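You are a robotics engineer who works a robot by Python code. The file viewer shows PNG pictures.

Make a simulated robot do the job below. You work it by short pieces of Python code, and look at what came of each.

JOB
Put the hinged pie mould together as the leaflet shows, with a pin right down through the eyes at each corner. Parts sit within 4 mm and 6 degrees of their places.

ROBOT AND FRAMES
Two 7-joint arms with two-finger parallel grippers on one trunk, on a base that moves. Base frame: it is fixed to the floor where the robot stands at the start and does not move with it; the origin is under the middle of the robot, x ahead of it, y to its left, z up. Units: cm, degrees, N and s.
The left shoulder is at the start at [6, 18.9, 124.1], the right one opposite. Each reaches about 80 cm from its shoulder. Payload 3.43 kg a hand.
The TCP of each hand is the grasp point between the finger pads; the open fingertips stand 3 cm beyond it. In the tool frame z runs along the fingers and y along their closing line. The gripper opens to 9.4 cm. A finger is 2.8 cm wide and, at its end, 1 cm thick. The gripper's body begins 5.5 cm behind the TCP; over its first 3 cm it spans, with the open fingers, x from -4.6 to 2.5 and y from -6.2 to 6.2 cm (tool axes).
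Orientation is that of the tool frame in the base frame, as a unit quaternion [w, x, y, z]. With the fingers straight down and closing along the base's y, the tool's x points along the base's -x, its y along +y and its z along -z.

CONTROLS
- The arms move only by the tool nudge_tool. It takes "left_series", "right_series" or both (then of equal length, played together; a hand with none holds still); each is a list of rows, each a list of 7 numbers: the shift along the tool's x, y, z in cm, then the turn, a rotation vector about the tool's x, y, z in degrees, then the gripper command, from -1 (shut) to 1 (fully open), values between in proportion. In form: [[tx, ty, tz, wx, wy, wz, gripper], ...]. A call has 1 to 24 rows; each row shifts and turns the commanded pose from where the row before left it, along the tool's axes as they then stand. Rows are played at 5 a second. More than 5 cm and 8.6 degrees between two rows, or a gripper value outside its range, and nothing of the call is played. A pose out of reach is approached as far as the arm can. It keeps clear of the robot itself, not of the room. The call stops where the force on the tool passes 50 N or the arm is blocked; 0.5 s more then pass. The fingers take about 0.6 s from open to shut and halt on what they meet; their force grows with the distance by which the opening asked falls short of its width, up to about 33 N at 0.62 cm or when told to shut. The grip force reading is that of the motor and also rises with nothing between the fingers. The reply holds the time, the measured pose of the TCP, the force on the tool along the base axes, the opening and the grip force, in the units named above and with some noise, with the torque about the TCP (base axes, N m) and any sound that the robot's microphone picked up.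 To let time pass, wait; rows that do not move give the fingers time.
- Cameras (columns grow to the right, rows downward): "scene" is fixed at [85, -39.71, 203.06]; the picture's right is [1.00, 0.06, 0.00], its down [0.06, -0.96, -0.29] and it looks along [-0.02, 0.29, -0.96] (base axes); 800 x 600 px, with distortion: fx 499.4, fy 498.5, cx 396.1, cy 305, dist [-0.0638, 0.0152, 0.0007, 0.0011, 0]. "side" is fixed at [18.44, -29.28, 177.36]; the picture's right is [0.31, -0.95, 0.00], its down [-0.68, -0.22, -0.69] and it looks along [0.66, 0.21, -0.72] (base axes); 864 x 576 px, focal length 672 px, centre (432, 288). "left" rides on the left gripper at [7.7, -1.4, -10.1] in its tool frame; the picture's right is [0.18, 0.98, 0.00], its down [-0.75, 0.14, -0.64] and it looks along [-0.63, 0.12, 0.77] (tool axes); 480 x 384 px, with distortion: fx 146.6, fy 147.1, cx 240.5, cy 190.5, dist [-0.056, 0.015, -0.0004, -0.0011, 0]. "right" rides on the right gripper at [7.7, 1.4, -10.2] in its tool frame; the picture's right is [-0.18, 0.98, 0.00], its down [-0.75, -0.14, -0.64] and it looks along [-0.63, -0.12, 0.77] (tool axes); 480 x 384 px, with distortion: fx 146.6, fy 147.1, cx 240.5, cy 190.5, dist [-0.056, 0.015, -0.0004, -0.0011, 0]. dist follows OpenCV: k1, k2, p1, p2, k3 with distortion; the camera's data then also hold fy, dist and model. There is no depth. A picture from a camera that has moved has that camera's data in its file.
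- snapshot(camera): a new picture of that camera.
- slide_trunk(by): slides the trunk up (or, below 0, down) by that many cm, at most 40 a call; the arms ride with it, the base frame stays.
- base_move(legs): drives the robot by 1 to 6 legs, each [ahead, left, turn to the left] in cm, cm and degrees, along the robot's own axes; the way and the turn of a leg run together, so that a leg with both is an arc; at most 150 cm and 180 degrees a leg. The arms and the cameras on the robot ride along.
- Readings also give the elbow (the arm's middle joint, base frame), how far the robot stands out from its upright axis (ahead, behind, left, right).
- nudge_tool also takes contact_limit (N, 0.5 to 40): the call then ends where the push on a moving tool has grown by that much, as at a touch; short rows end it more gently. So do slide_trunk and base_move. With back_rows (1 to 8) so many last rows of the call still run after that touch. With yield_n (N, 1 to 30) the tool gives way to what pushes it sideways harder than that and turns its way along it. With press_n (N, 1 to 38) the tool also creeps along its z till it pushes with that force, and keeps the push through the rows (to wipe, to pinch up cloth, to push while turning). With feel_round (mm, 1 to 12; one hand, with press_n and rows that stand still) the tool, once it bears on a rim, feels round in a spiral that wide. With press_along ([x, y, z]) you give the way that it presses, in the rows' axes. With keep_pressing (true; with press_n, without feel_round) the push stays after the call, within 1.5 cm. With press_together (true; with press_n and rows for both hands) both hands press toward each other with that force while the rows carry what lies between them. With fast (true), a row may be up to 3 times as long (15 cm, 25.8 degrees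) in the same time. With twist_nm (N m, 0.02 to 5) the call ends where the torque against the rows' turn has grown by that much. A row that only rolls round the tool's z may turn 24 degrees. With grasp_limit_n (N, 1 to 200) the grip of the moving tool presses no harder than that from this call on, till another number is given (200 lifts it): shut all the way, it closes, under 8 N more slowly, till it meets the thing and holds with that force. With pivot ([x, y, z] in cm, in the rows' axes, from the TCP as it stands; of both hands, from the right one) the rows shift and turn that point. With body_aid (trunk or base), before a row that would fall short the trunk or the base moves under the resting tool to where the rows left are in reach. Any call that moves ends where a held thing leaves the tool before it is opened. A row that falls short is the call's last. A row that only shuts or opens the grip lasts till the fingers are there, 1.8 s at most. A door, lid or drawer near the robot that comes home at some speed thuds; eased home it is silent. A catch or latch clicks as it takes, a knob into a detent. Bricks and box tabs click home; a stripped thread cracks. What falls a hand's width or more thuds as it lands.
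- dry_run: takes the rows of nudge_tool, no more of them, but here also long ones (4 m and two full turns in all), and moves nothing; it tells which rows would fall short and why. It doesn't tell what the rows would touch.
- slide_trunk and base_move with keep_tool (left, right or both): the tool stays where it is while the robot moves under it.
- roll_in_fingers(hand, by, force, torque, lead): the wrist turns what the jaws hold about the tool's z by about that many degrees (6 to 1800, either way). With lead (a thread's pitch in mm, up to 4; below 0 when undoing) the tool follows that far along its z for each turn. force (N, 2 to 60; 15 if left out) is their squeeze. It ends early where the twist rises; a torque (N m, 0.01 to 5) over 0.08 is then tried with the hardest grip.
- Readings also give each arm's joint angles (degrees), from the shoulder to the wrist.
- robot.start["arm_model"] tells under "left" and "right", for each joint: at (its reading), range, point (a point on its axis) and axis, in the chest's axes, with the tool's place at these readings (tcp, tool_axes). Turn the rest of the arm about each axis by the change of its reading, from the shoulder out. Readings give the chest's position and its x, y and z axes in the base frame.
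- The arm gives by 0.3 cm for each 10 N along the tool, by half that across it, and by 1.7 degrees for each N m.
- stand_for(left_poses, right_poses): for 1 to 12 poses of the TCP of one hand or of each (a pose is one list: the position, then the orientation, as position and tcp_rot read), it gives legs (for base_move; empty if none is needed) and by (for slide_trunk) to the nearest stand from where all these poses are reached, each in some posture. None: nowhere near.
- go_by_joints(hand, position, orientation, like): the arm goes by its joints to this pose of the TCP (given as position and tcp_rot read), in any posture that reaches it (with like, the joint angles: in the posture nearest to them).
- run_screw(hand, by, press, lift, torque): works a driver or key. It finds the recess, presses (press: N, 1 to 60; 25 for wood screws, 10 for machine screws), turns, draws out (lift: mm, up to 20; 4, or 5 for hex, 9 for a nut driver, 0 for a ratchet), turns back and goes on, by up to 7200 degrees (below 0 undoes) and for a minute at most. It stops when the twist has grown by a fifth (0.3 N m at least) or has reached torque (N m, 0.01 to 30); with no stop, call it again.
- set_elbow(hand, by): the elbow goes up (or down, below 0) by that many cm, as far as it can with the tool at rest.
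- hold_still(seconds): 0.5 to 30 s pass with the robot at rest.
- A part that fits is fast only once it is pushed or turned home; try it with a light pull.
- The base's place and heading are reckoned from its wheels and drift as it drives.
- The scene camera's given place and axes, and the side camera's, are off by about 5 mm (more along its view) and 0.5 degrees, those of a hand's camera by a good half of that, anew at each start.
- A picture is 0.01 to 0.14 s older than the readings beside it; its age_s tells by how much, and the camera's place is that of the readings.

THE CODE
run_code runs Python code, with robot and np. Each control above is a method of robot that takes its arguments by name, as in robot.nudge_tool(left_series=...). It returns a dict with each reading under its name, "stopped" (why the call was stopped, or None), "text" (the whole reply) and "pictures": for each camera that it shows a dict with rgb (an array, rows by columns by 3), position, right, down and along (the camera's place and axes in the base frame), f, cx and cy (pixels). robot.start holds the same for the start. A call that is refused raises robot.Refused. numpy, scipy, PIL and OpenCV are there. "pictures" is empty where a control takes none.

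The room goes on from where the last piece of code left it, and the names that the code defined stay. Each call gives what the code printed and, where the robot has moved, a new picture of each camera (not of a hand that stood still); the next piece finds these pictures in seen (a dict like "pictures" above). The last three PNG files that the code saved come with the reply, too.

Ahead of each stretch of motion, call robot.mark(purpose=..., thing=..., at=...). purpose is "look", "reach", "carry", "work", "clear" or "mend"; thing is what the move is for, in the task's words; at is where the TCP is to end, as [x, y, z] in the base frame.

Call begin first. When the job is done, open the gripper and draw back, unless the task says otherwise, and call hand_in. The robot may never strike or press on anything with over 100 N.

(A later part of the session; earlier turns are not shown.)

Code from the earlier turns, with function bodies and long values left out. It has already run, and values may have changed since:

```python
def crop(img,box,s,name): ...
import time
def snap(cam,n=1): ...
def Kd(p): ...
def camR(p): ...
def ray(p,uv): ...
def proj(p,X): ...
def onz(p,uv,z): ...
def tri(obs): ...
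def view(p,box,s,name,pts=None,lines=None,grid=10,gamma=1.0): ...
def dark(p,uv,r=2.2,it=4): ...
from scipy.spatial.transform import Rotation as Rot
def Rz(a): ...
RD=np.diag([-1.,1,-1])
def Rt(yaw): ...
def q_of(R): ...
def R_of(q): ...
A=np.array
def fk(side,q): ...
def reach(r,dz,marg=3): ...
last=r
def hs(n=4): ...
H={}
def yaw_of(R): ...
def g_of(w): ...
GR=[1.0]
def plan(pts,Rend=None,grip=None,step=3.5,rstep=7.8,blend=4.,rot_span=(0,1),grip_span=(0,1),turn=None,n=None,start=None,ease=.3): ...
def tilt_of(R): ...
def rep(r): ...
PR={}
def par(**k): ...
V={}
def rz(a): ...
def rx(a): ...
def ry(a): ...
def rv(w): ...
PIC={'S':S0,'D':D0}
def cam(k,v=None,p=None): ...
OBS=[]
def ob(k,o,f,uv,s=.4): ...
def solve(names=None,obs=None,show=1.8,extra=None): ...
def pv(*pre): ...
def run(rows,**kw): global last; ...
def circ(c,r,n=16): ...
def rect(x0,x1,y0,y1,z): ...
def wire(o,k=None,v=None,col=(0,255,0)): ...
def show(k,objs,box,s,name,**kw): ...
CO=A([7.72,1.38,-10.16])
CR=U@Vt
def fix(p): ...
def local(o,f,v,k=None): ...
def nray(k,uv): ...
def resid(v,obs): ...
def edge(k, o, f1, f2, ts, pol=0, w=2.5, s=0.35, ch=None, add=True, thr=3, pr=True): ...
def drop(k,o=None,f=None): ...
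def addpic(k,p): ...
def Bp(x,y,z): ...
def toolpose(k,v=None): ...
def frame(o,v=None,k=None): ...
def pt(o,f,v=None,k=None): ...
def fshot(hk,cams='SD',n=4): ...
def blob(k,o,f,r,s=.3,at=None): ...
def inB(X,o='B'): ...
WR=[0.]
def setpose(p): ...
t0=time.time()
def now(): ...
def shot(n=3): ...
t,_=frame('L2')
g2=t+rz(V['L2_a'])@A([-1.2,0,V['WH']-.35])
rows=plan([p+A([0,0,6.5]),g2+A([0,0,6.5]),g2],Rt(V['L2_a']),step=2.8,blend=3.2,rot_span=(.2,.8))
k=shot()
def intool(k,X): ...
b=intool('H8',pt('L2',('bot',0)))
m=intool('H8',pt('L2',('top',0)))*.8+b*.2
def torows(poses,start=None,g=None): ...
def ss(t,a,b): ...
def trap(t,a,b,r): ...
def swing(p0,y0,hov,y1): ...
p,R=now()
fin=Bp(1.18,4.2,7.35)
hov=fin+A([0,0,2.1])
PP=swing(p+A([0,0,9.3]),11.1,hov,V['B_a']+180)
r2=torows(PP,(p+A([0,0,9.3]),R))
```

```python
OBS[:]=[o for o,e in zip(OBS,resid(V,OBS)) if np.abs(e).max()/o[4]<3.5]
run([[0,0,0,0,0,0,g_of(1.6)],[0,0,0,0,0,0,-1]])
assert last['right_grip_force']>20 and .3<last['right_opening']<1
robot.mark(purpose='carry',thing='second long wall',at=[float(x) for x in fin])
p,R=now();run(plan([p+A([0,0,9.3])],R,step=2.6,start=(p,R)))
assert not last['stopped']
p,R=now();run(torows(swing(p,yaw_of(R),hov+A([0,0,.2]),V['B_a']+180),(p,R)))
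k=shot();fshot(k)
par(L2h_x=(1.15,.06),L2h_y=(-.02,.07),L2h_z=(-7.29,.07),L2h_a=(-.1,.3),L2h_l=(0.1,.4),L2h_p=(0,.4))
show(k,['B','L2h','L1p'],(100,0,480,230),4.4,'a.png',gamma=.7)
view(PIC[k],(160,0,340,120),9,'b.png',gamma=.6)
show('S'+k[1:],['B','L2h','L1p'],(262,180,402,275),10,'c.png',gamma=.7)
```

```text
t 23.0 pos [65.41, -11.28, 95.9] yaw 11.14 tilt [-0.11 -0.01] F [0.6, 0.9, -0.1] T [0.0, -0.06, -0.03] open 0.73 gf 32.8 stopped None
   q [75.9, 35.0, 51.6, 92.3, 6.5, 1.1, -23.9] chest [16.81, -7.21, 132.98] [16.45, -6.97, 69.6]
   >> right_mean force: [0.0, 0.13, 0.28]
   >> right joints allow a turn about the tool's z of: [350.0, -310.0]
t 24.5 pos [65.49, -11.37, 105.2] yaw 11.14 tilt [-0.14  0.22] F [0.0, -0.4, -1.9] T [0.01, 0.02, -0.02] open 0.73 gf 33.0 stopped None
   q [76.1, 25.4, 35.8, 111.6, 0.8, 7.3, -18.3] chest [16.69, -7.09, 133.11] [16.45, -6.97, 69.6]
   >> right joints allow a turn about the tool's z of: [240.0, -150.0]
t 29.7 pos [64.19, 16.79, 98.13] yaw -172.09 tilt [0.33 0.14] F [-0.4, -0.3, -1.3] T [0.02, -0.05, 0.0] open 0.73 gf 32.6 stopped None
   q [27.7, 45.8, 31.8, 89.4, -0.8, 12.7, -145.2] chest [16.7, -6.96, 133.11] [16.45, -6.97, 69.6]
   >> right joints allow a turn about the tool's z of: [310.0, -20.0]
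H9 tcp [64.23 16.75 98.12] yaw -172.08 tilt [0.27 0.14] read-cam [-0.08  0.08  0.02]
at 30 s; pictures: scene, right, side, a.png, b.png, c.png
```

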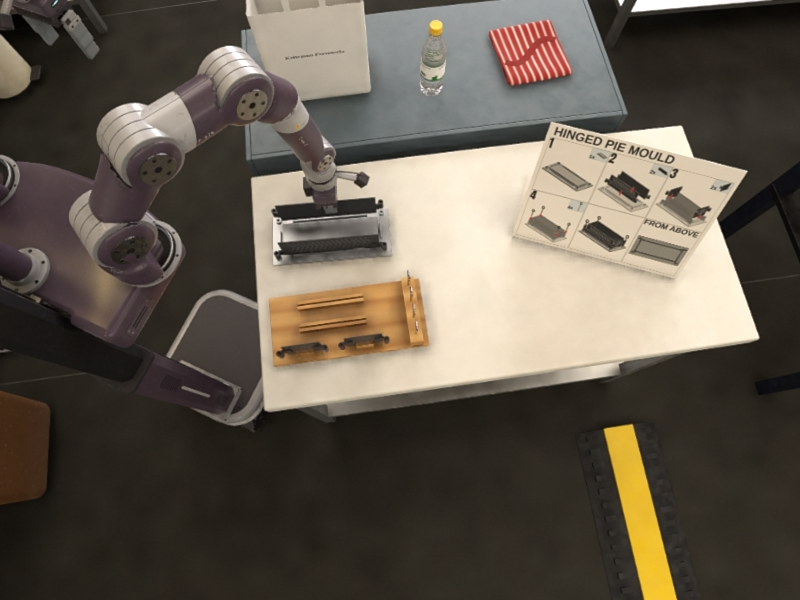

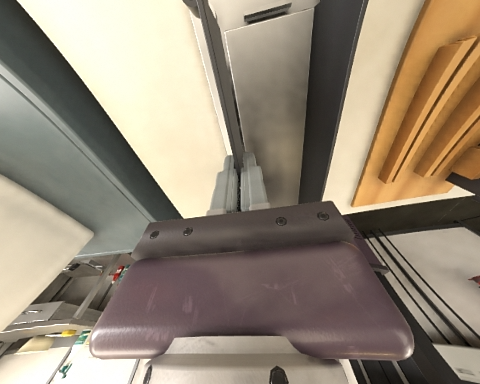

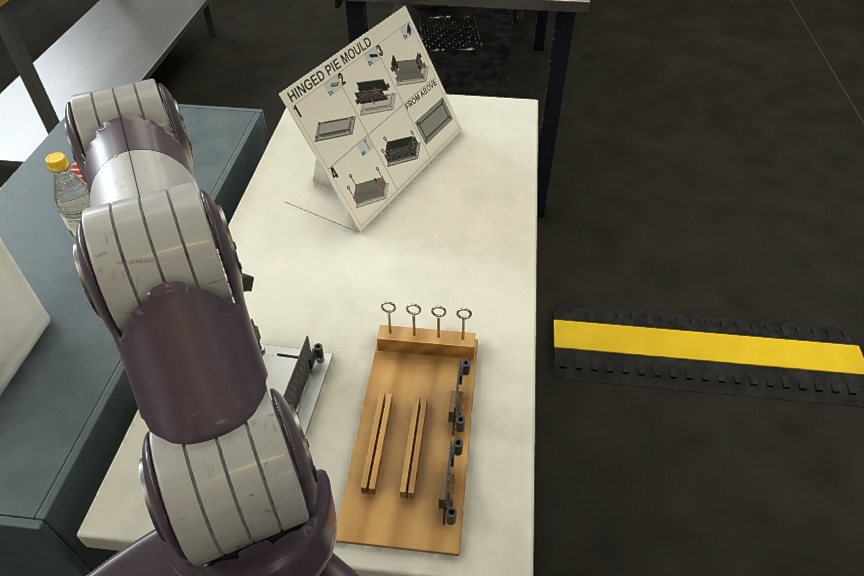

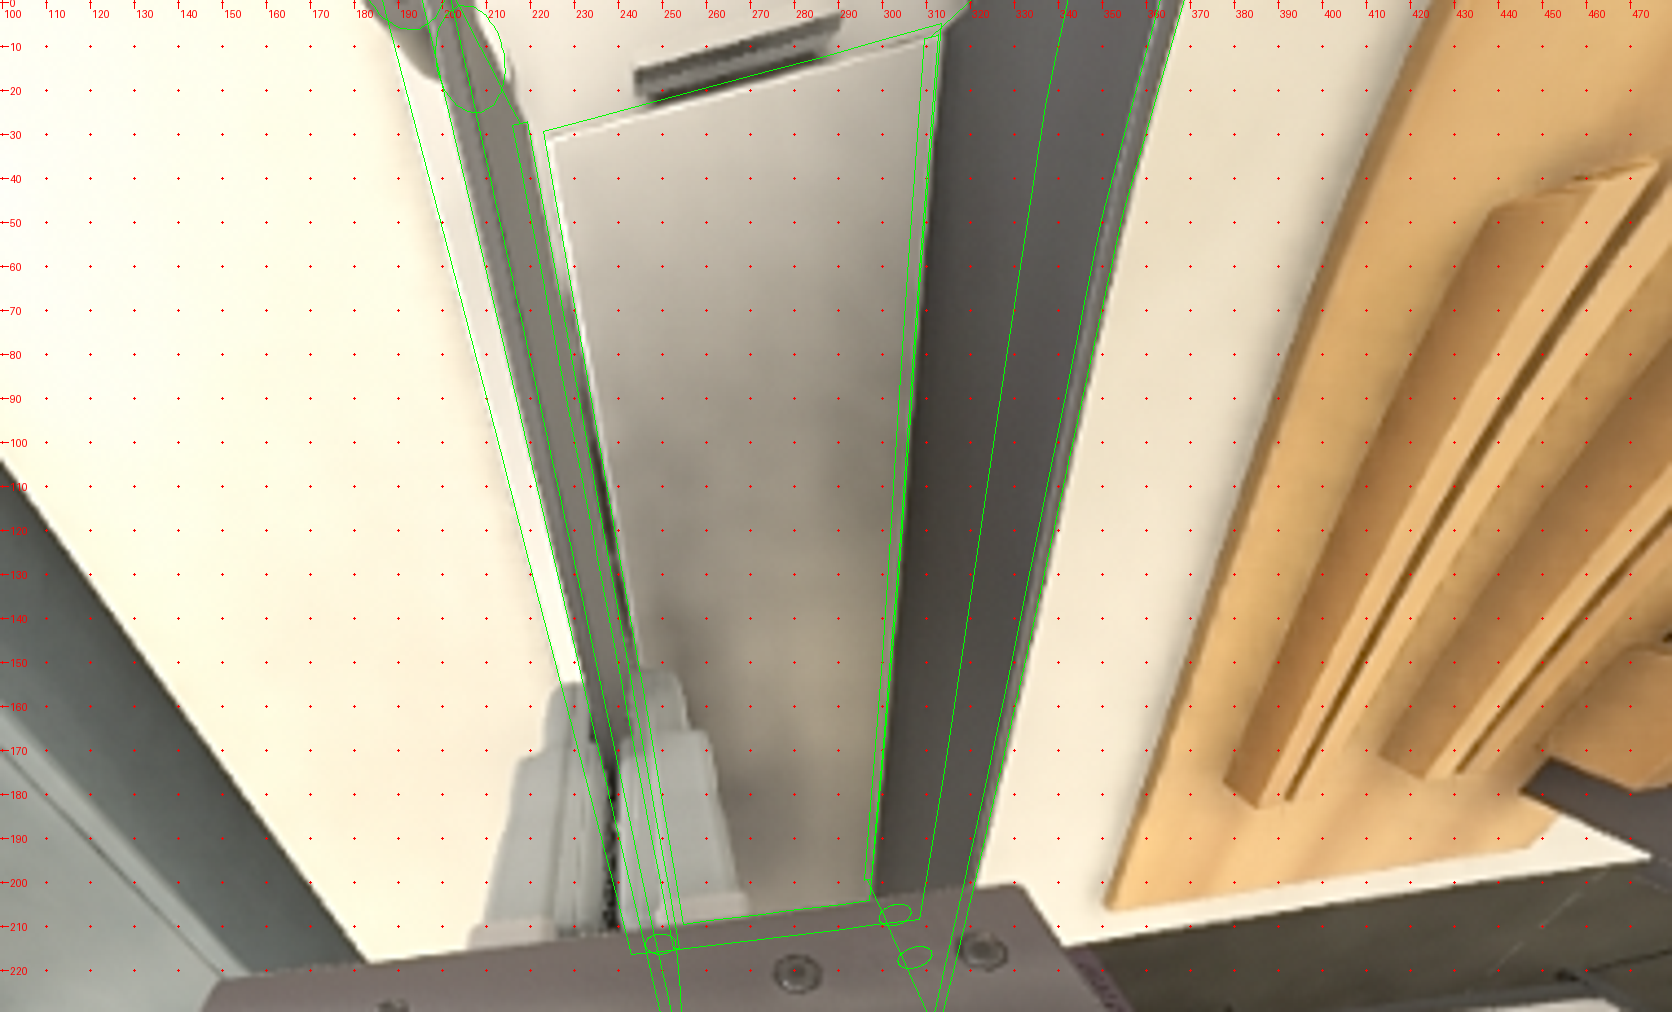

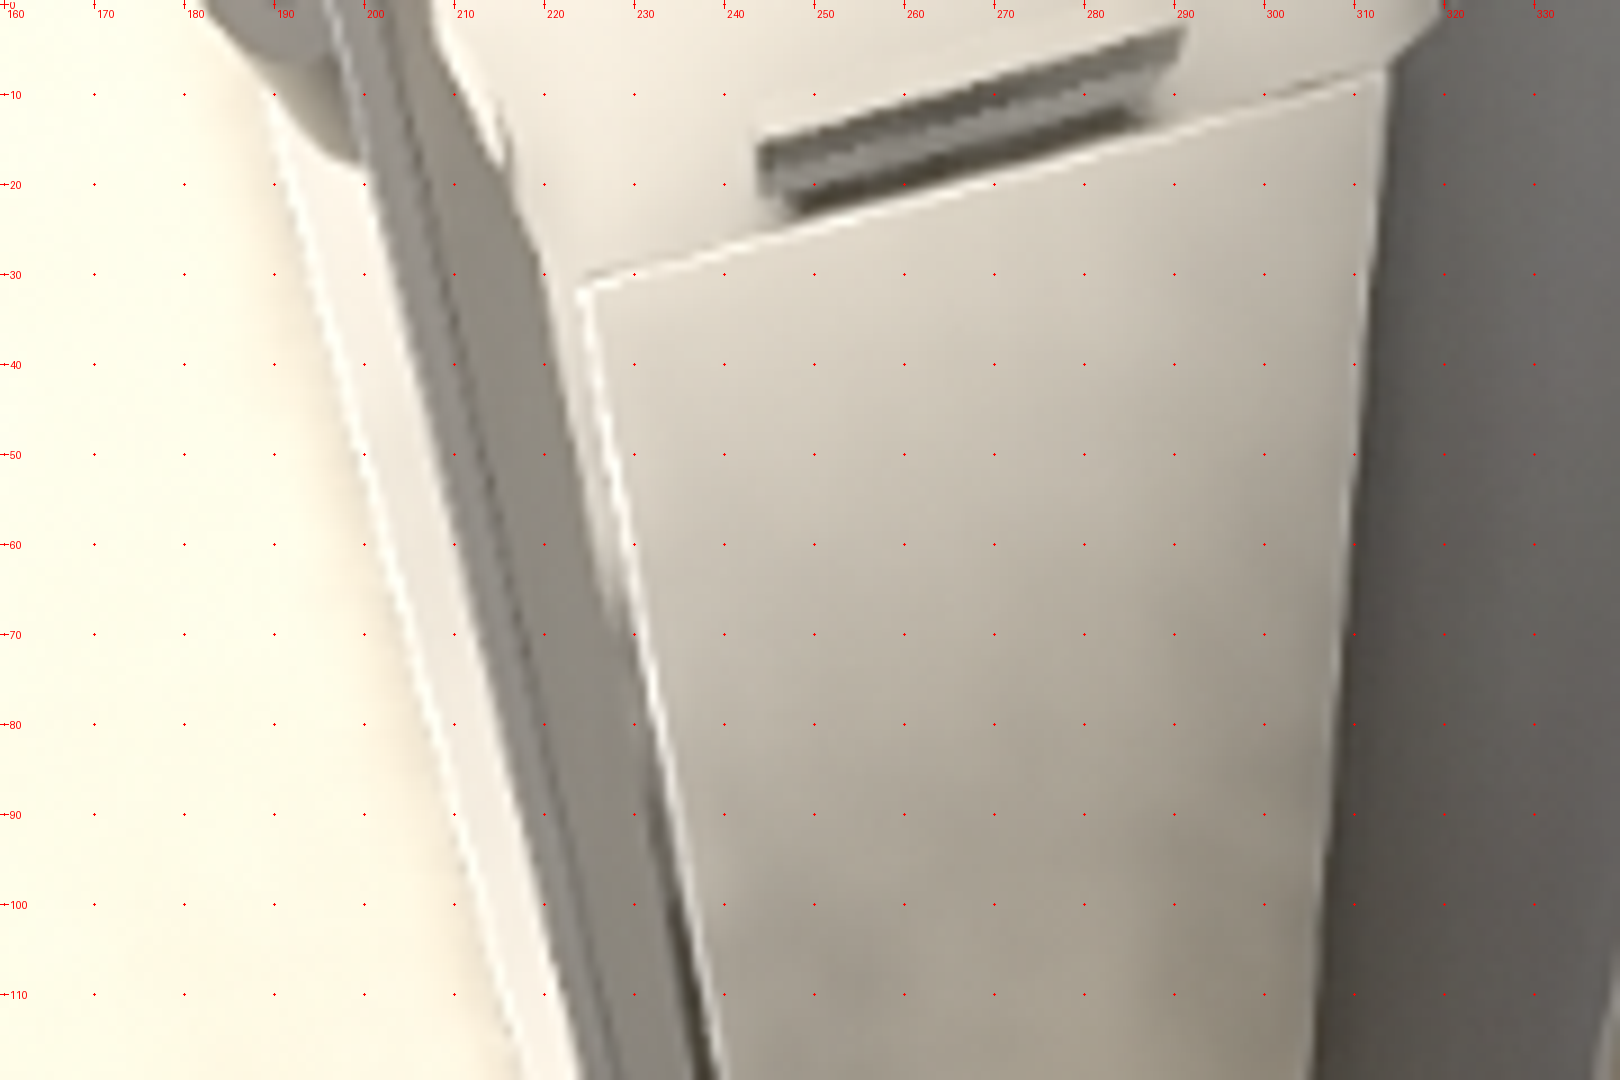

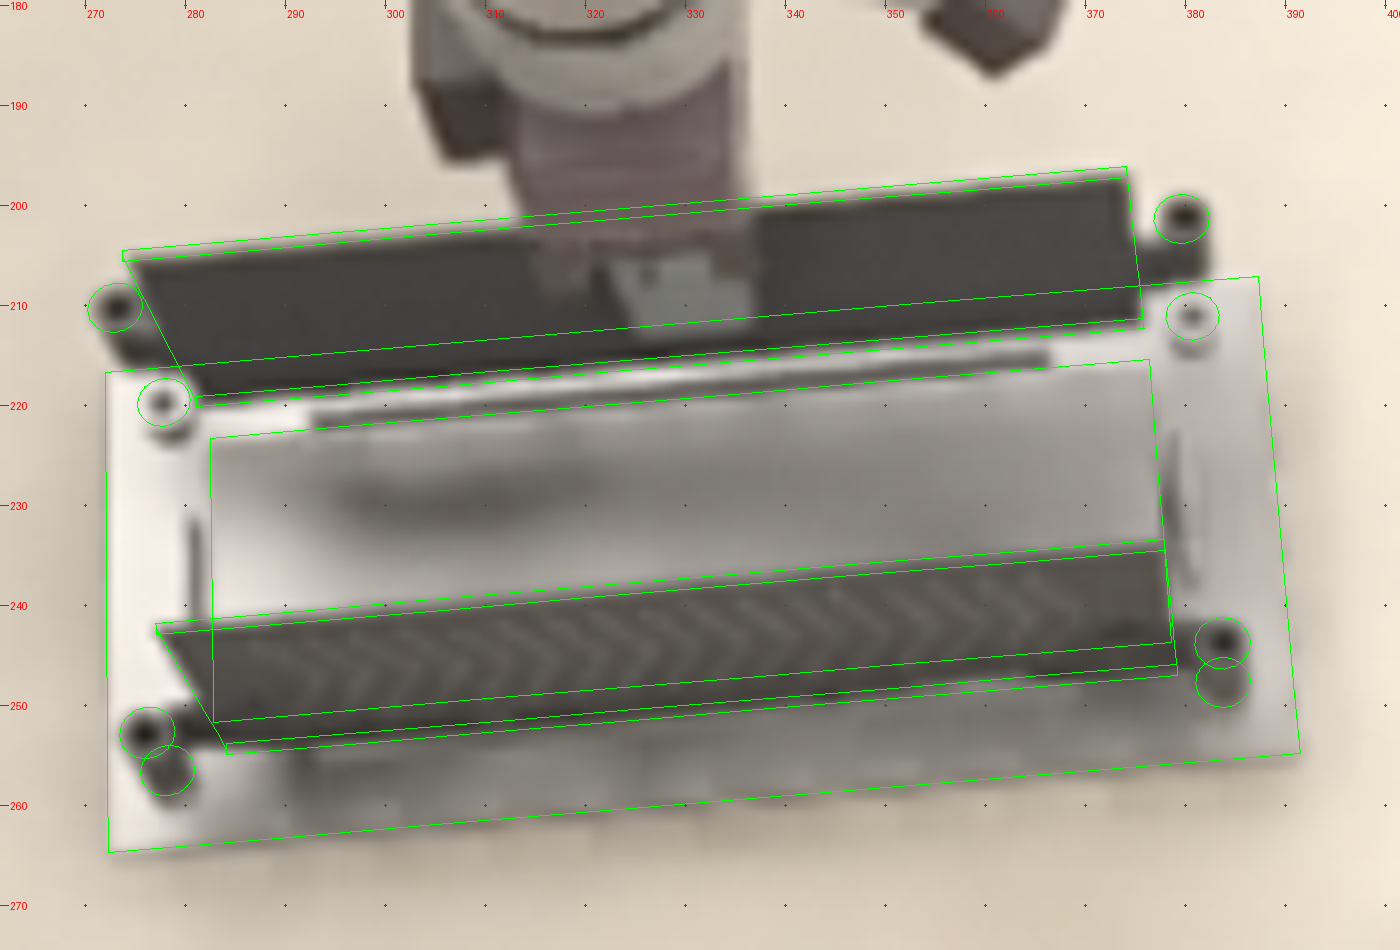

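```python
for f,a in [(('floor',1,1),(223.9,31.2)),(('sr',1,1,0,1),(243.6,15.6)),(('sr',1,-1,0,1),(291.4,2.0))]: ob('H9','B',f,a,.4)
ob('H9','L2h',('bot',-1,1),(219.6,27.6),.7);ob('H9','K',('c',0,1),(352,206.3),.8)
solve([n for n in PR if n.startswith('H9')],[o for o in OBS if o[0]=='H9'],extra=[])
edge('H9','L2h',('top',-1,-1),('top',1,-1),[.1,.14,.2,.25,.3],-1)
edge('H9','L2h',('top',-1,1),('bot',-1,1),[.55,.65,.9],1)
edge('H9','L2h',('bot',-1,1),('bot',1,1),[.03,.08,.13],1)
edge('H9','B',('floor',1,1),('floor',-1,1),[.3,.4,.5],1)
edge('H9','B',('floor',1,-1),('floor',-1,-1),[.05,.15,.3,.5,.7,.9],-1)
edge('H9','B',('sr',1,1,0,1),('sr',1,-1,0,1),[.1,.3,.5,.7],-1)
edge('H9','L1p',('top',1,-1),('top',-1,-1),[.1,.3,.5],1)
blob('S9','L2h',('eye',-1),1.6);blob('S9','L2h',('eye',1),1.6)
solve(show=2.5);pv('B_','L2h','H9','Hc','E','F','G','W')
def where(o,k):
    for f in [('bot',-1),('bot',1),('eye',-1),('eye',1),('top',0)]: print(o,f,inB(pt(o,f,None,k)))
where('L2h','H9');where('L1p',None)
```

```text
rms 0.6611767322790512
H9 L2h ('top', -1, -1) ('top', 1, -1) [0.4, 0.3, 0.2, 0.3, 0.2]
H9 L2h ('top', -1, 1) ('bot', -1, 1) [-0.3, -0.3, -0.3]
H9 L2h ('bot', -1, 1) ('bot', 1, 1) [-0.2, -0.1, None]
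H9 B ('floor', 1, 1) ('floor', -1, 1) [-0.5, -0.6, -0.5]
H9 B ('floor', 1, -1) ('floor', -1, -1) [0.2, 0.1, -0.1, -0.0, -0.1, -0.1]
H9 B ('sr', 1, 1, 0, 1) ('sr', 1, -1, 0, 1) [-0.1, -0.1, -0.0, -0.1]
H9 L1p ('top', 1, -1) ('top', -1, -1) [0.6, 0.3, 0.2]
S9 L2h ('eye', -1) [380.04 201.23] [0.04 0.13]
S9 L2h ('eye', 1) [273.33 210.35] [-0.03  0.33]
rms 0.5238647331877395
   ('H1', 'B', ('lr', -1, 1, 0, 1)) [-0.31  1.01]
   ('H3', 'B', ('line', ('floor', -1, -1), ('floor', 1, -1))) [-0.95  0.  ]
   ('H4', 'L1h', ('line', ('top', -1, -1), ('top', 1, -1))) [0.88 0.  ]
B_x=63.74(0.03)  B_y=12.37(0.03)  B_a=7.99(0.11)  B_z=88.38(0.07)  EX=13.10(0.03)  EY=5.09(0.01)  FX=11.92(0.03)  FY=3.92(0.01)  WL=11.93(0.03)  WH=7.54(0.03)  EO=0.89(0.02)  WT=0.14(0.00)  Hc0=-0.06(0.03)  Hc1=0.12(0.06)  Hc2=-0.05(0.06)  Hc3=-0.18(0.08)  Hc4=0.18(0.09)  Hc5=-0.27(0.10)  GW=0.57(0.01)  H9n0=-0.02(0.04)  H9n1=-0.03(0.04)  H9n2=0.01(0.04)  H9n3=0.01(0.09)  H9n4=0.00(0.08)  H9n5=-0.03(0.08)  L2h_x=1.15(0.04)  L2h_y=-0.02(0.04)  L2h_z=-7.30(0.06)  L2h_a=-0.03(0.18)  L2h_l=-0.03(0.18)  L2h_p=-0.01(0.33)
L2h ('bot', -1) [11.93  4.3   2.47]
L2h ('bot', 1) [-11.92   4.34   2.35]
L2h ('eye', -1) [13.09  5.19  6.  ]
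L2h ('eye', 1) [-13.11   5.22   5.87]
L2h ('top', 0) [-0.03  4.3   9.95]
L1p ('bot', -1) [-11.86  -4.14   0.  ]
L1p ('bot', 1) [11.99 -4.15  0.  ]
L1p ('eye', -1) [-13.04  -5.1    3.5 ]
L1p ('eye', 1) [13.17 -5.12  3.5 ]
L1p ('top', 0) [ 0.07 -4.3   7.54]
at 30 s; pictures: none, as the robot has not moved
```

```python
def goal(o,k,X,yaw):
    # tool pose that puts the held wall's origin at X (plate frame), upright
    tw,Rw=frame(o,None,k);t,R=toolpose(k);Q=rz(V['B_a']+yaw)@Rw.T
    return Bp(*X)+Q@(t-tw),Q@R
st=toolpose('H9');pg,Rg=goal('L2h','H9',(0,4.19,0),180);print(pg,yaw_of(Rg),tilt_of(Rg))
def lower(st,pg,Rg,hs_):
    P_=[]
    for i,h in enumerate(hs_):
        f=min(1,(i+1)/2);p=st[0]+(pg-st[0])*f;p[2]=pg[2]+h
        P_.append((p,st[1]@Rot.from_rotvec(f*Rot.from_matrix(st[1].T@Rg).as_rotvec()).as_matrix()))
    return torows(P_,st)
run(lower(st,pg,Rg,[2.15,1.8,1.45,1.1,.7,.3,0,-.2,-.35]),contact_limit=4)
k=shot();fshot(k,'S');where('L2h',k)
show(k,['B','L2h','L1p'],(150,0,400,220),5.5,'a.png',gamma=.7)
```

```text
[64.29 16.66 95.68] -171.97203072291882 [ 0.01 -0.03]
t 31.9 pos [64.32, 16.66, 95.78] yaw -171.98 tilt [-0.22 -0.13] F [0.1, -0.6, -2.5] T [-0.03, 0.0, 0.0] open 0.73 gf 33.0 stopped stopped in row 8 (right hand): the force on the tool changed by as much as was asked; the commanded pose now lies on the row's line, as far along as the tool got
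   q [28.1, 50.0, 32.0, 86.3, -0.2, 11.8, -146.4] chest [16.72, -6.95, 133.1] [16.45, -6.97, 69.6]
   >> right joints allow a turn about the tool's z of: [320.0, -20.0]
   >> stopped in row 8 (right hand): the force on the tool changed by as much as was asked; the commanded pose now lies on the row's line, as far along as the tool got
H10 tcp [64.37 16.64 95.76] yaw -172.00 tilt [-0.19 -0.12] read-cam [-0.1   0.04  0.04]
L2h ('bot', -1) [11.97  4.14  0.04]
L2h ('bot', 1) [-11.88   4.16   0.13]
L2h ('eye', -1) [13.16  5.04  3.55]
L2h ('eye', 1) [-13.04   5.05   3.65]
L2h ('top', 0) [0.07 4.16 7.63]
at 32 s; pictures: scene, right, side, a.png
```

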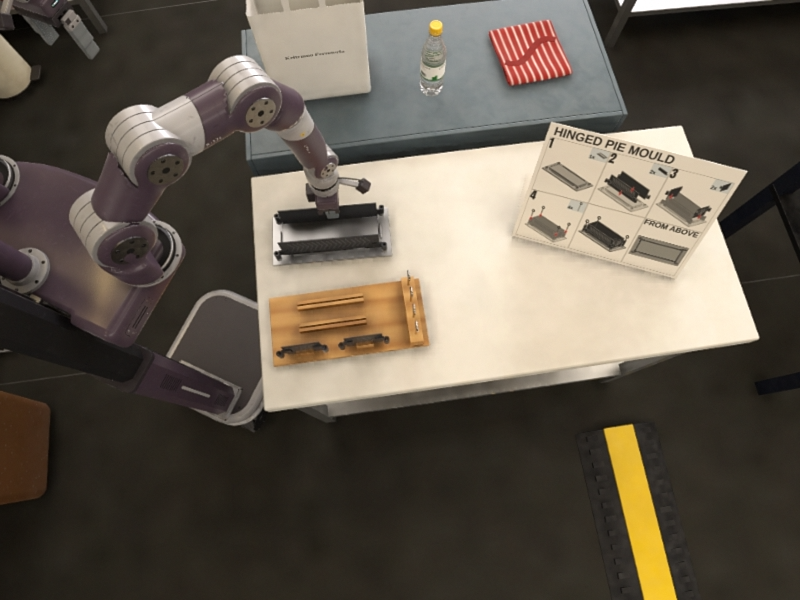

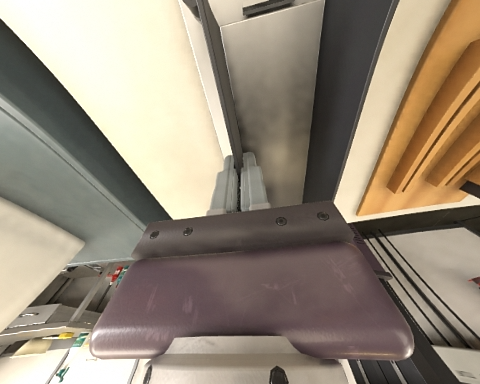

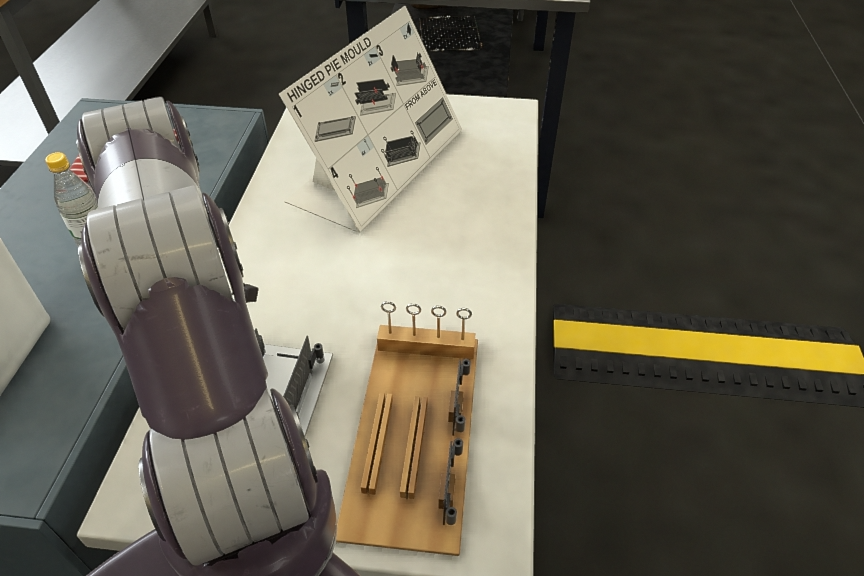

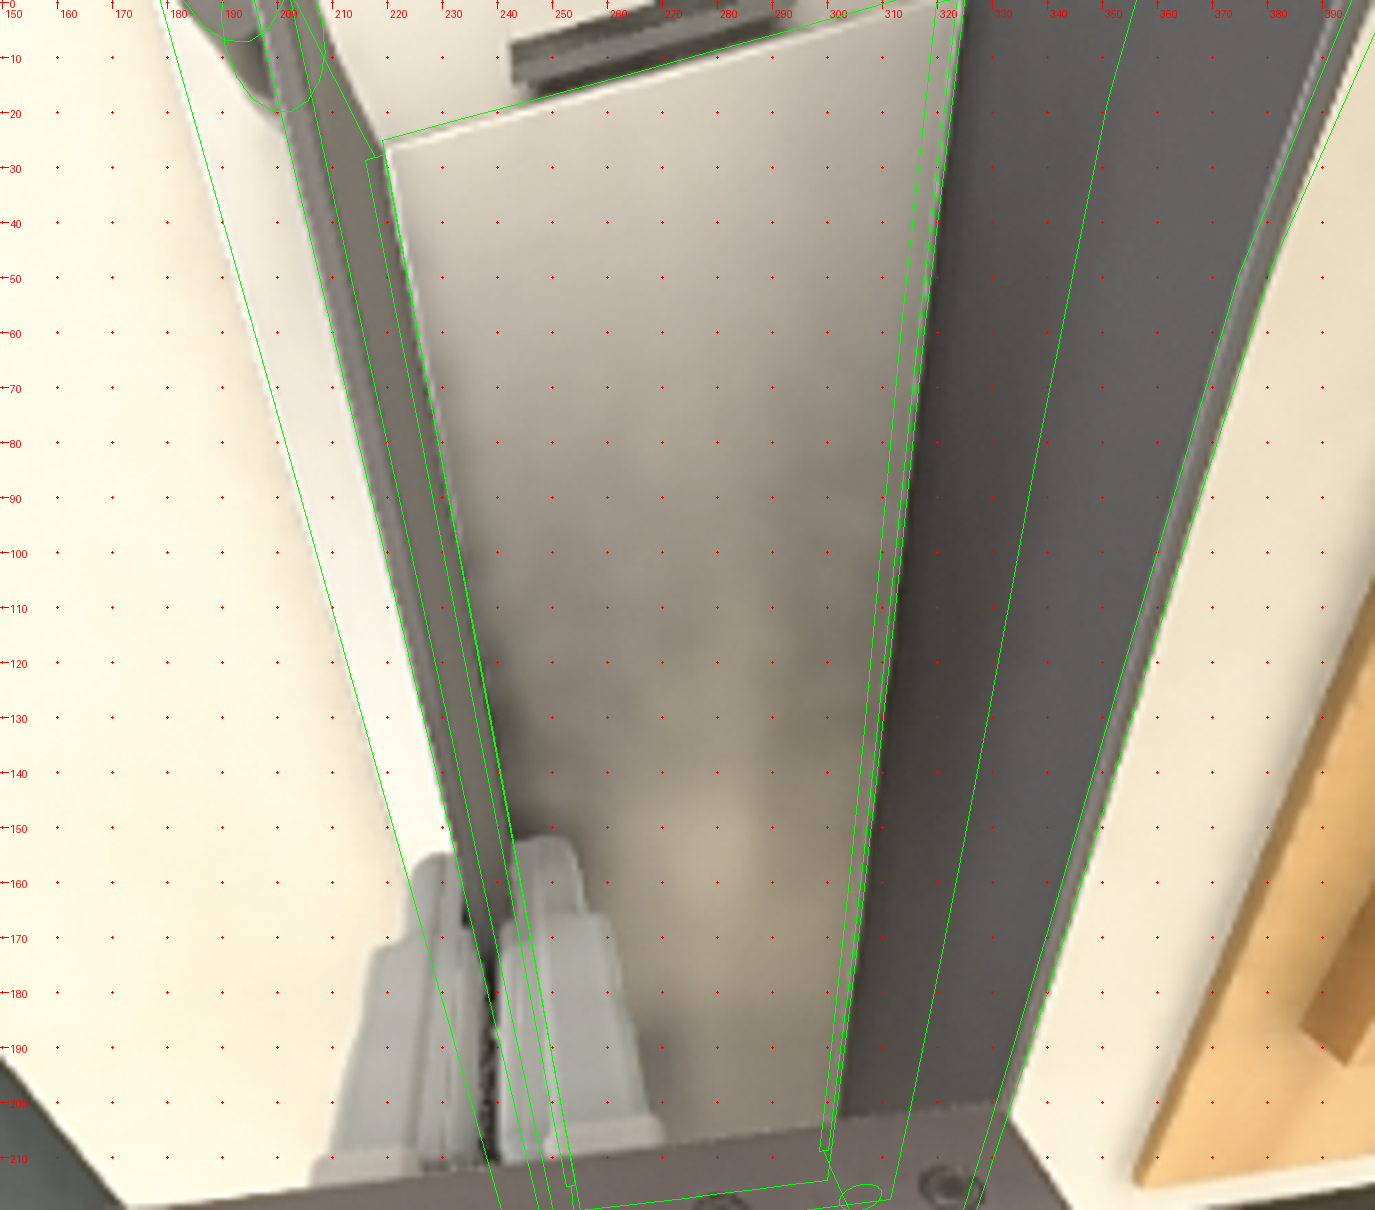

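```python
def presolve(k): solve([n for n in PR if n.startswith(k+'n')],[o for o in OBS if o[0]==k],extra=[])
for f,a in [(('floor',1,1),(220,26.4)),(('sr',1,1,0,1),(242.3,8.0))]: ob('H10','B',f,a,.5)
ob('H10','K',('c',0,1),(357.4,215.2),.8)
presolve('H10')
edge('H10','L2h',('top',-1,-1),('top',1,-1),[.1,.2,.3],-1)
edge('H10','L2h',('top',-1,1),('bot',-1,1),[.55,.65],1)
edge('H10','B',('floor',1,-1),('floor',-1,-1),[.05,.15,.3,.5,.7],-1)
edge('H10','B',('sr',1,1,0,1),('sr',1,-1,0,1),[.1,.2],-1)
edge('H10','L1p',('top',1,-1),('top',-1,-1),[.15,.3,.5],1)
blob('S10','L2h',('eye',-1),1.6);blob('S10','L2h',('eye',1),1.6)
solve(show=2.5);where('L2h','H10');where('L1p',None)
```

```text
rms 0.4380768782792486
H10 L2h ('top', -1, -1) ('top', 1, -1) [-0.0, -0.1, -0.1]
H10 L2h ('top', -1, 1) ('bot', -1, 1) [-0.0, -0.0]
H10 B ('floor', 1, -1) ('floor', -1, -1) [-0.4, -0.3, -0.5, -0.6, -0.4]
H10 B ('sr', 1, 1, 0, 1) ('sr', 1, -1, 0, 1) [-0.6, -0.6]
H10 L1p ('top', 1, -1) ('top', -1, -1) [-0.3, -0.2, -0.1]
S10 L2h ('eye', -1) [380.96 206.38] [ 0.11 -0.02]
S10 L2h ('eye', 1) [275.93 215.36] [-0.05  0.43]
rms 0.5200793484017302
   ('H1', 'B', ('lr', -1, 1, 0, 1)) [-0.31  1.02]
   ('H3', 'B', ('line', ('floor', -1, -1), ('floor', 1, -1))) [-0.92  0.  ]
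   ('H4', 'L1h', ('line', ('top', -1, -1), ('top', 1, -1))) [0.88 0.  ]
L2h ('bot', -1) [12.02  4.16  0.05]
L2h ('bot', 1) [-11.83   4.15   0.12]
L2h ('eye', -1) [13.2   5.06  3.57]
L2h ('eye', 1) [-13.     5.05   3.63]
L2h ('top', 0) [0.11 4.17 7.63]
L1p ('bot', -1) [-11.86  -4.13   0.  ]
L1p ('bot', 1) [11.99 -4.15  0.  ]
L1p ('eye', -1) [-13.04  -5.1    3.5 ]
L1p ('eye', 1) [13.17 -5.12  3.5 ]
L1p ('top', 0) [ 0.07 -4.31  7.54]
at 32 s; pictures: none, as the robot has not moved
```

```python
def nb(d,R=None,g=None):
    R=R if R is not None else R_of(last['right_tcp_rot']);return [float(x) for x in np.r_[R.T@rz(V['B_a'])@A(d,float),0,0,0,GR[0] if g is None else g]]
run([nb((-.09,.02,-.05))])
k=shot();fshot(k,'S')
edge(k,'B',('floor',1,-1),('floor',-1,-1),[.05,.15,.3,.5,.7],-1)
edge(k,'B',('sr',1,1,0,1),('sr',1,-1,0,1),[.07,.14,.2],-1)
edge(k,'L1p',('top',1,-1),('top',-1,-1),[.15,.3,.5],1)
blob('S'+k[1:],'L2h',('eye',-1),1.6);blob('S'+k[1:],'L2h',('eye',1),1.6)
solve(show=3);where('L2h',k)
show(k,['B','L2h','L1p'],(170,0,340,80),8,'a.png',gamma=.7)
```

```text
t 32.3 pos [64.43, 16.7, 95.6] yaw -172.09 tilt [-0.1  -0.24] F [0.0, 0.9, -1.7] T [-0.03, 0.07, 0.01] open 0.73 gf 33.3 stopped None
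   q [27.9, 50.1, 32.0, 86.3, -0.4, 11.7, -145.8] chest [16.71, -6.97, 133.11] [16.45, -6.97, 69.6]
   >> right joints allow a turn about the tool's z of: [320.0, -20.0]
H11 tcp [64.39 16.65 95.61] yaw -172.12 tilt [-0.06 -0.15] read-cam [ 0.08  0.1  -0.01]
H11 B ('floor', 1, -1) ('floor', -1, -1) [-0.0, -0.2, -0.2, -0.2, -0.2]
H11 B ('sr', 1, 1, 0, 1) ('sr', 1, -1, 0, 1) [-1.4, -1.5, -1.5]
H11 L1p ('top', 1, -1) ('top', -1, -1) [-0.7, -0.6, -0.6]
S11 L2h ('eye', -1) [380.77 206.5 ] [-0.09 -0.36]
S11 L2h ('eye', 1) [275.81 215.33] [-0.34 -0.06]
rms 0.514448653873039
L2h ('bot', -1) [11.96  4.13 -0.04]
L2h ('bot', 1) [-11.89   4.16   0.01]
L2h ('eye', -1) [13.15  5.03  3.47]
L2h ('eye', 1) [-13.06   5.06   3.53]
L2h ('top', 0) [0.05 4.16 7.53]
at 32 s; pictures: scene, side, a.png
```

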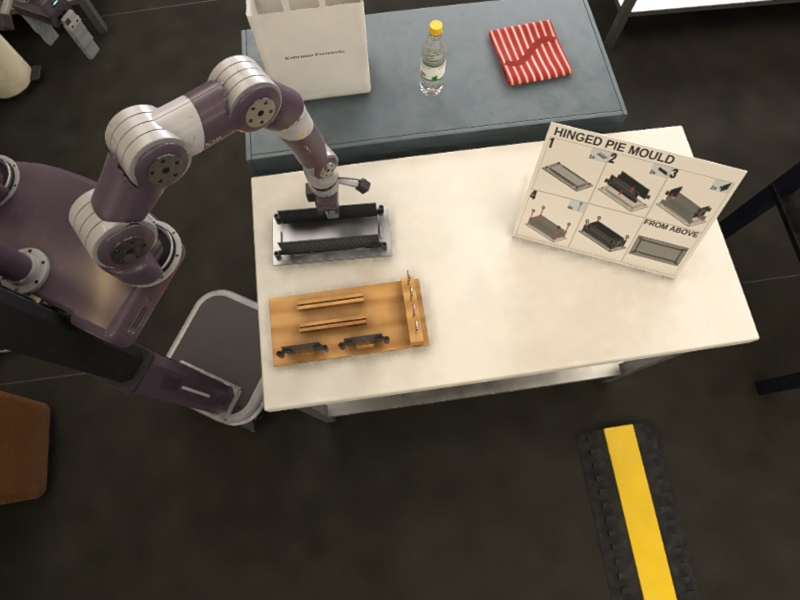

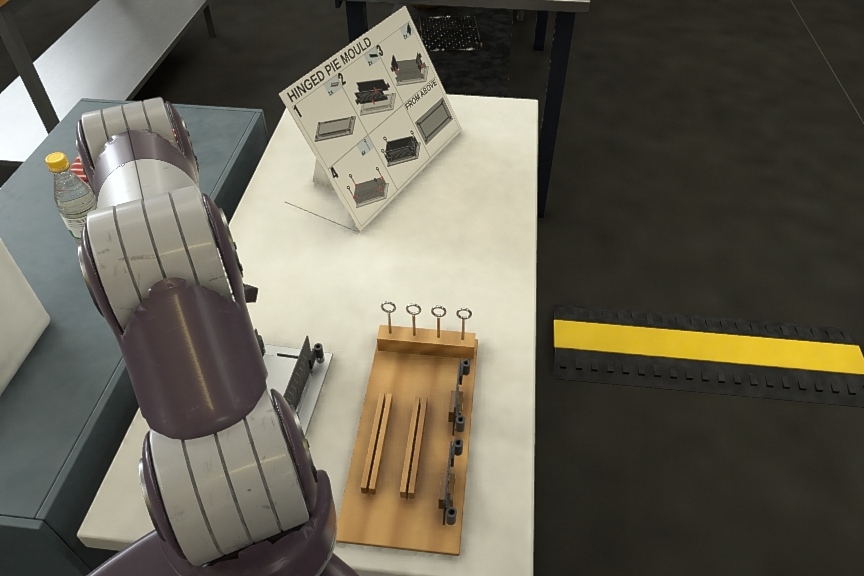

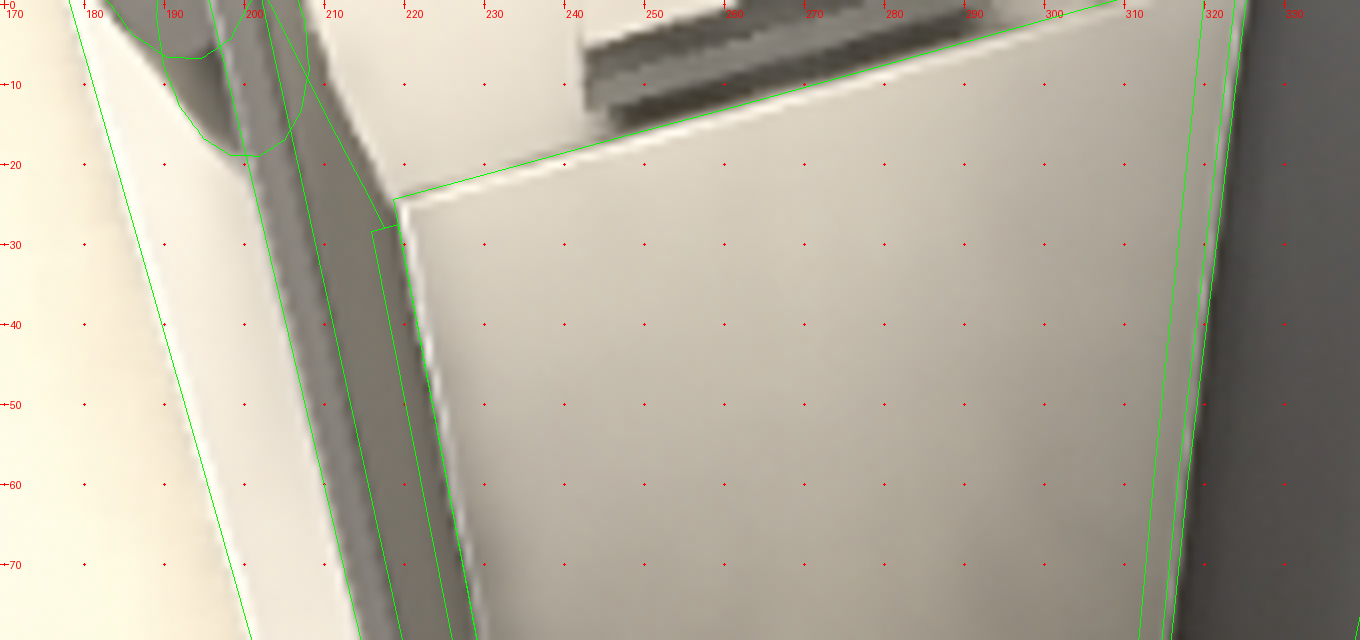

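```python
pv('S1_','S2_','WH','K_z','ZS','SL','SO')
p,R=now();t,_=frame('S1');g3=t+A([0,0,V['WH']-.2]);print(g3)
GRs=GR[0];GR[0]=g_of(3.2)
rows=plan([p+A([0,0,7]),g3+A([0,0,7]),g3],Rt(V['S1_a']+180),step=3.2,blend=3.2,rot_span=(.2,.8),start=(p,R));GR[0]=GRs
print(len(rows),robot.dry_run(right_series=rows)['text'])
```

```text
K_z=88.58(0.07)  SL=4.25(0.02)  WH=7.54(0.03)  SO=0.92(0.02)  ZS=5.90(0.04)  S1_x=60.80(0.05)  S1_y=-17.68(0.06)  S1_a=11.29(0.18)  S1_l=0.53(0.29)  S2_x=74.46(0.06)  S2_y=-15.01(0.08)  S2_a=11.33(0.28)  S2_l=0.27(0.53)
[ 60.8  -17.68  95.92]
17 every row is in reach
at 32 s; pictures: scene, side
```

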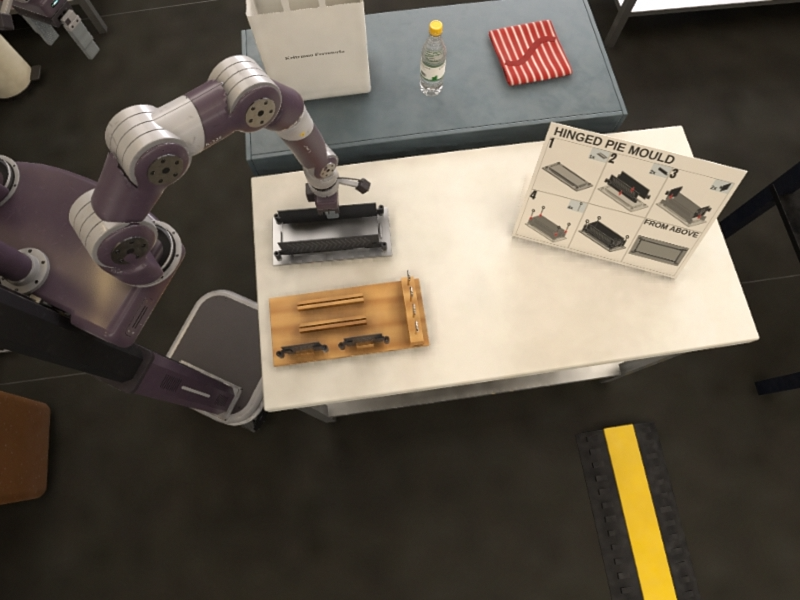

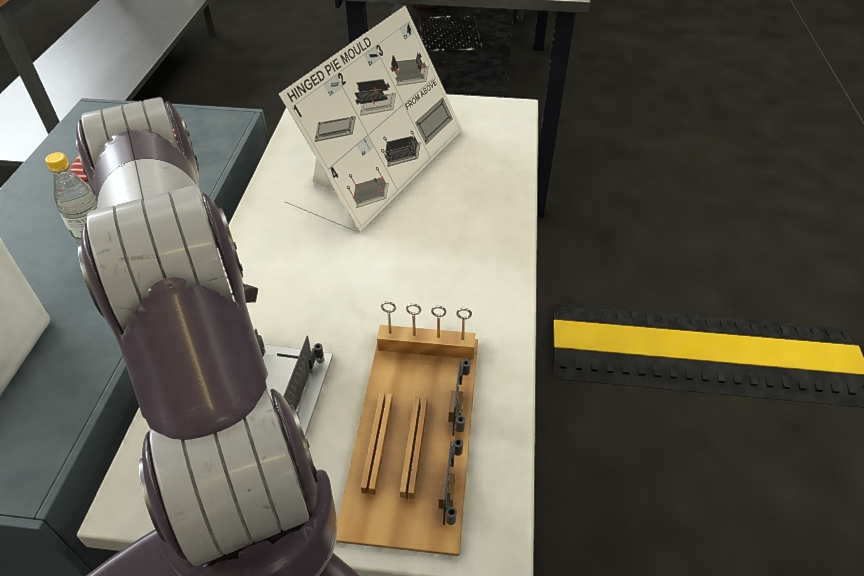

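```python
p,R=now()
robot.mark(purpose='clear',thing='second long wall',at=[float(x) for x in p+A([0,0,.3])])
run([[0,0,0,0,0,0,g_of(1.4)],[0,0,-.3,0,0,0,g_of(3.2)]])
robot.mark(purpose='reach',thing='first end wall',at=[float(x) for x in g3])
p,R=now()
run(plan([p+A([0,0,8]),g3+A([0,0,8]),g3+A([0,0,5])],Rt(V['S1_a']+180),step=3.0,blend=[4,2.8],rot_span=(.2,.8),start=(p,R)))
k=shot();fshot(k)
t=Bp(0.04,4.15,0);par(L2p_x=(t[0],.1),L2p_y=(t[1],.07),L2p_a=(V['B_a']+180,.3),L2p_l=(1,3))
show(k,['B','K','L1p','L2p','S1','S2'],(0,0,480,240),3.5,'a.png',grid=20,gamma=.7)
show('D'+k[1:],['L1p','L2p'],(230,310,345,385),12,'b.png',gamma=.7)
show('S'+k[1:],['B','L2p','L1p'],(262,190,402,275),10,'c.png',gamma=.7)
```

```text
t 33.5 pos [64.24, 16.6, 95.9] yaw -172.09 tilt [-0.21 -0.24] F [-0.6, -0.2, -0.2] T [0.0, -0.04, -0.01] open 3.22 gf 0.1 stopped None
   q [28.0, 49.7, 32.0, 86.6, -0.4, 11.9, -146.0] chest [16.68, -6.98, 133.11] [16.45, -6.97, 69.6]
   >> right joints allow a turn about the tool's z of: [320.0, -20.0]
t 37.2 pos [60.65, -17.56, 100.57] yaw -168.52 tilt [0.23 0.02] F [0.8, -0.3, -0.3] T [-0.03, -0.03, 0.0] open 3.22 gf 0.2 stopped None
   q [91.0, 23.2, 52.6, 104.2, -39.2, -0.2, -173.5] chest [16.62, -7.22, 133.08] [16.45, -6.97, 69.6]
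   >> right joints allow a turn about the tool's z of: [360.0, -120.0]
H12 tcp [ 60.72 -17.62 100.68] yaw -168.55 tilt [0.2 0.1] read-cam [-0.15  0.12 -0.23]
at 37 s; pictures: scene, right, side, a.png, b.png, c.png
```

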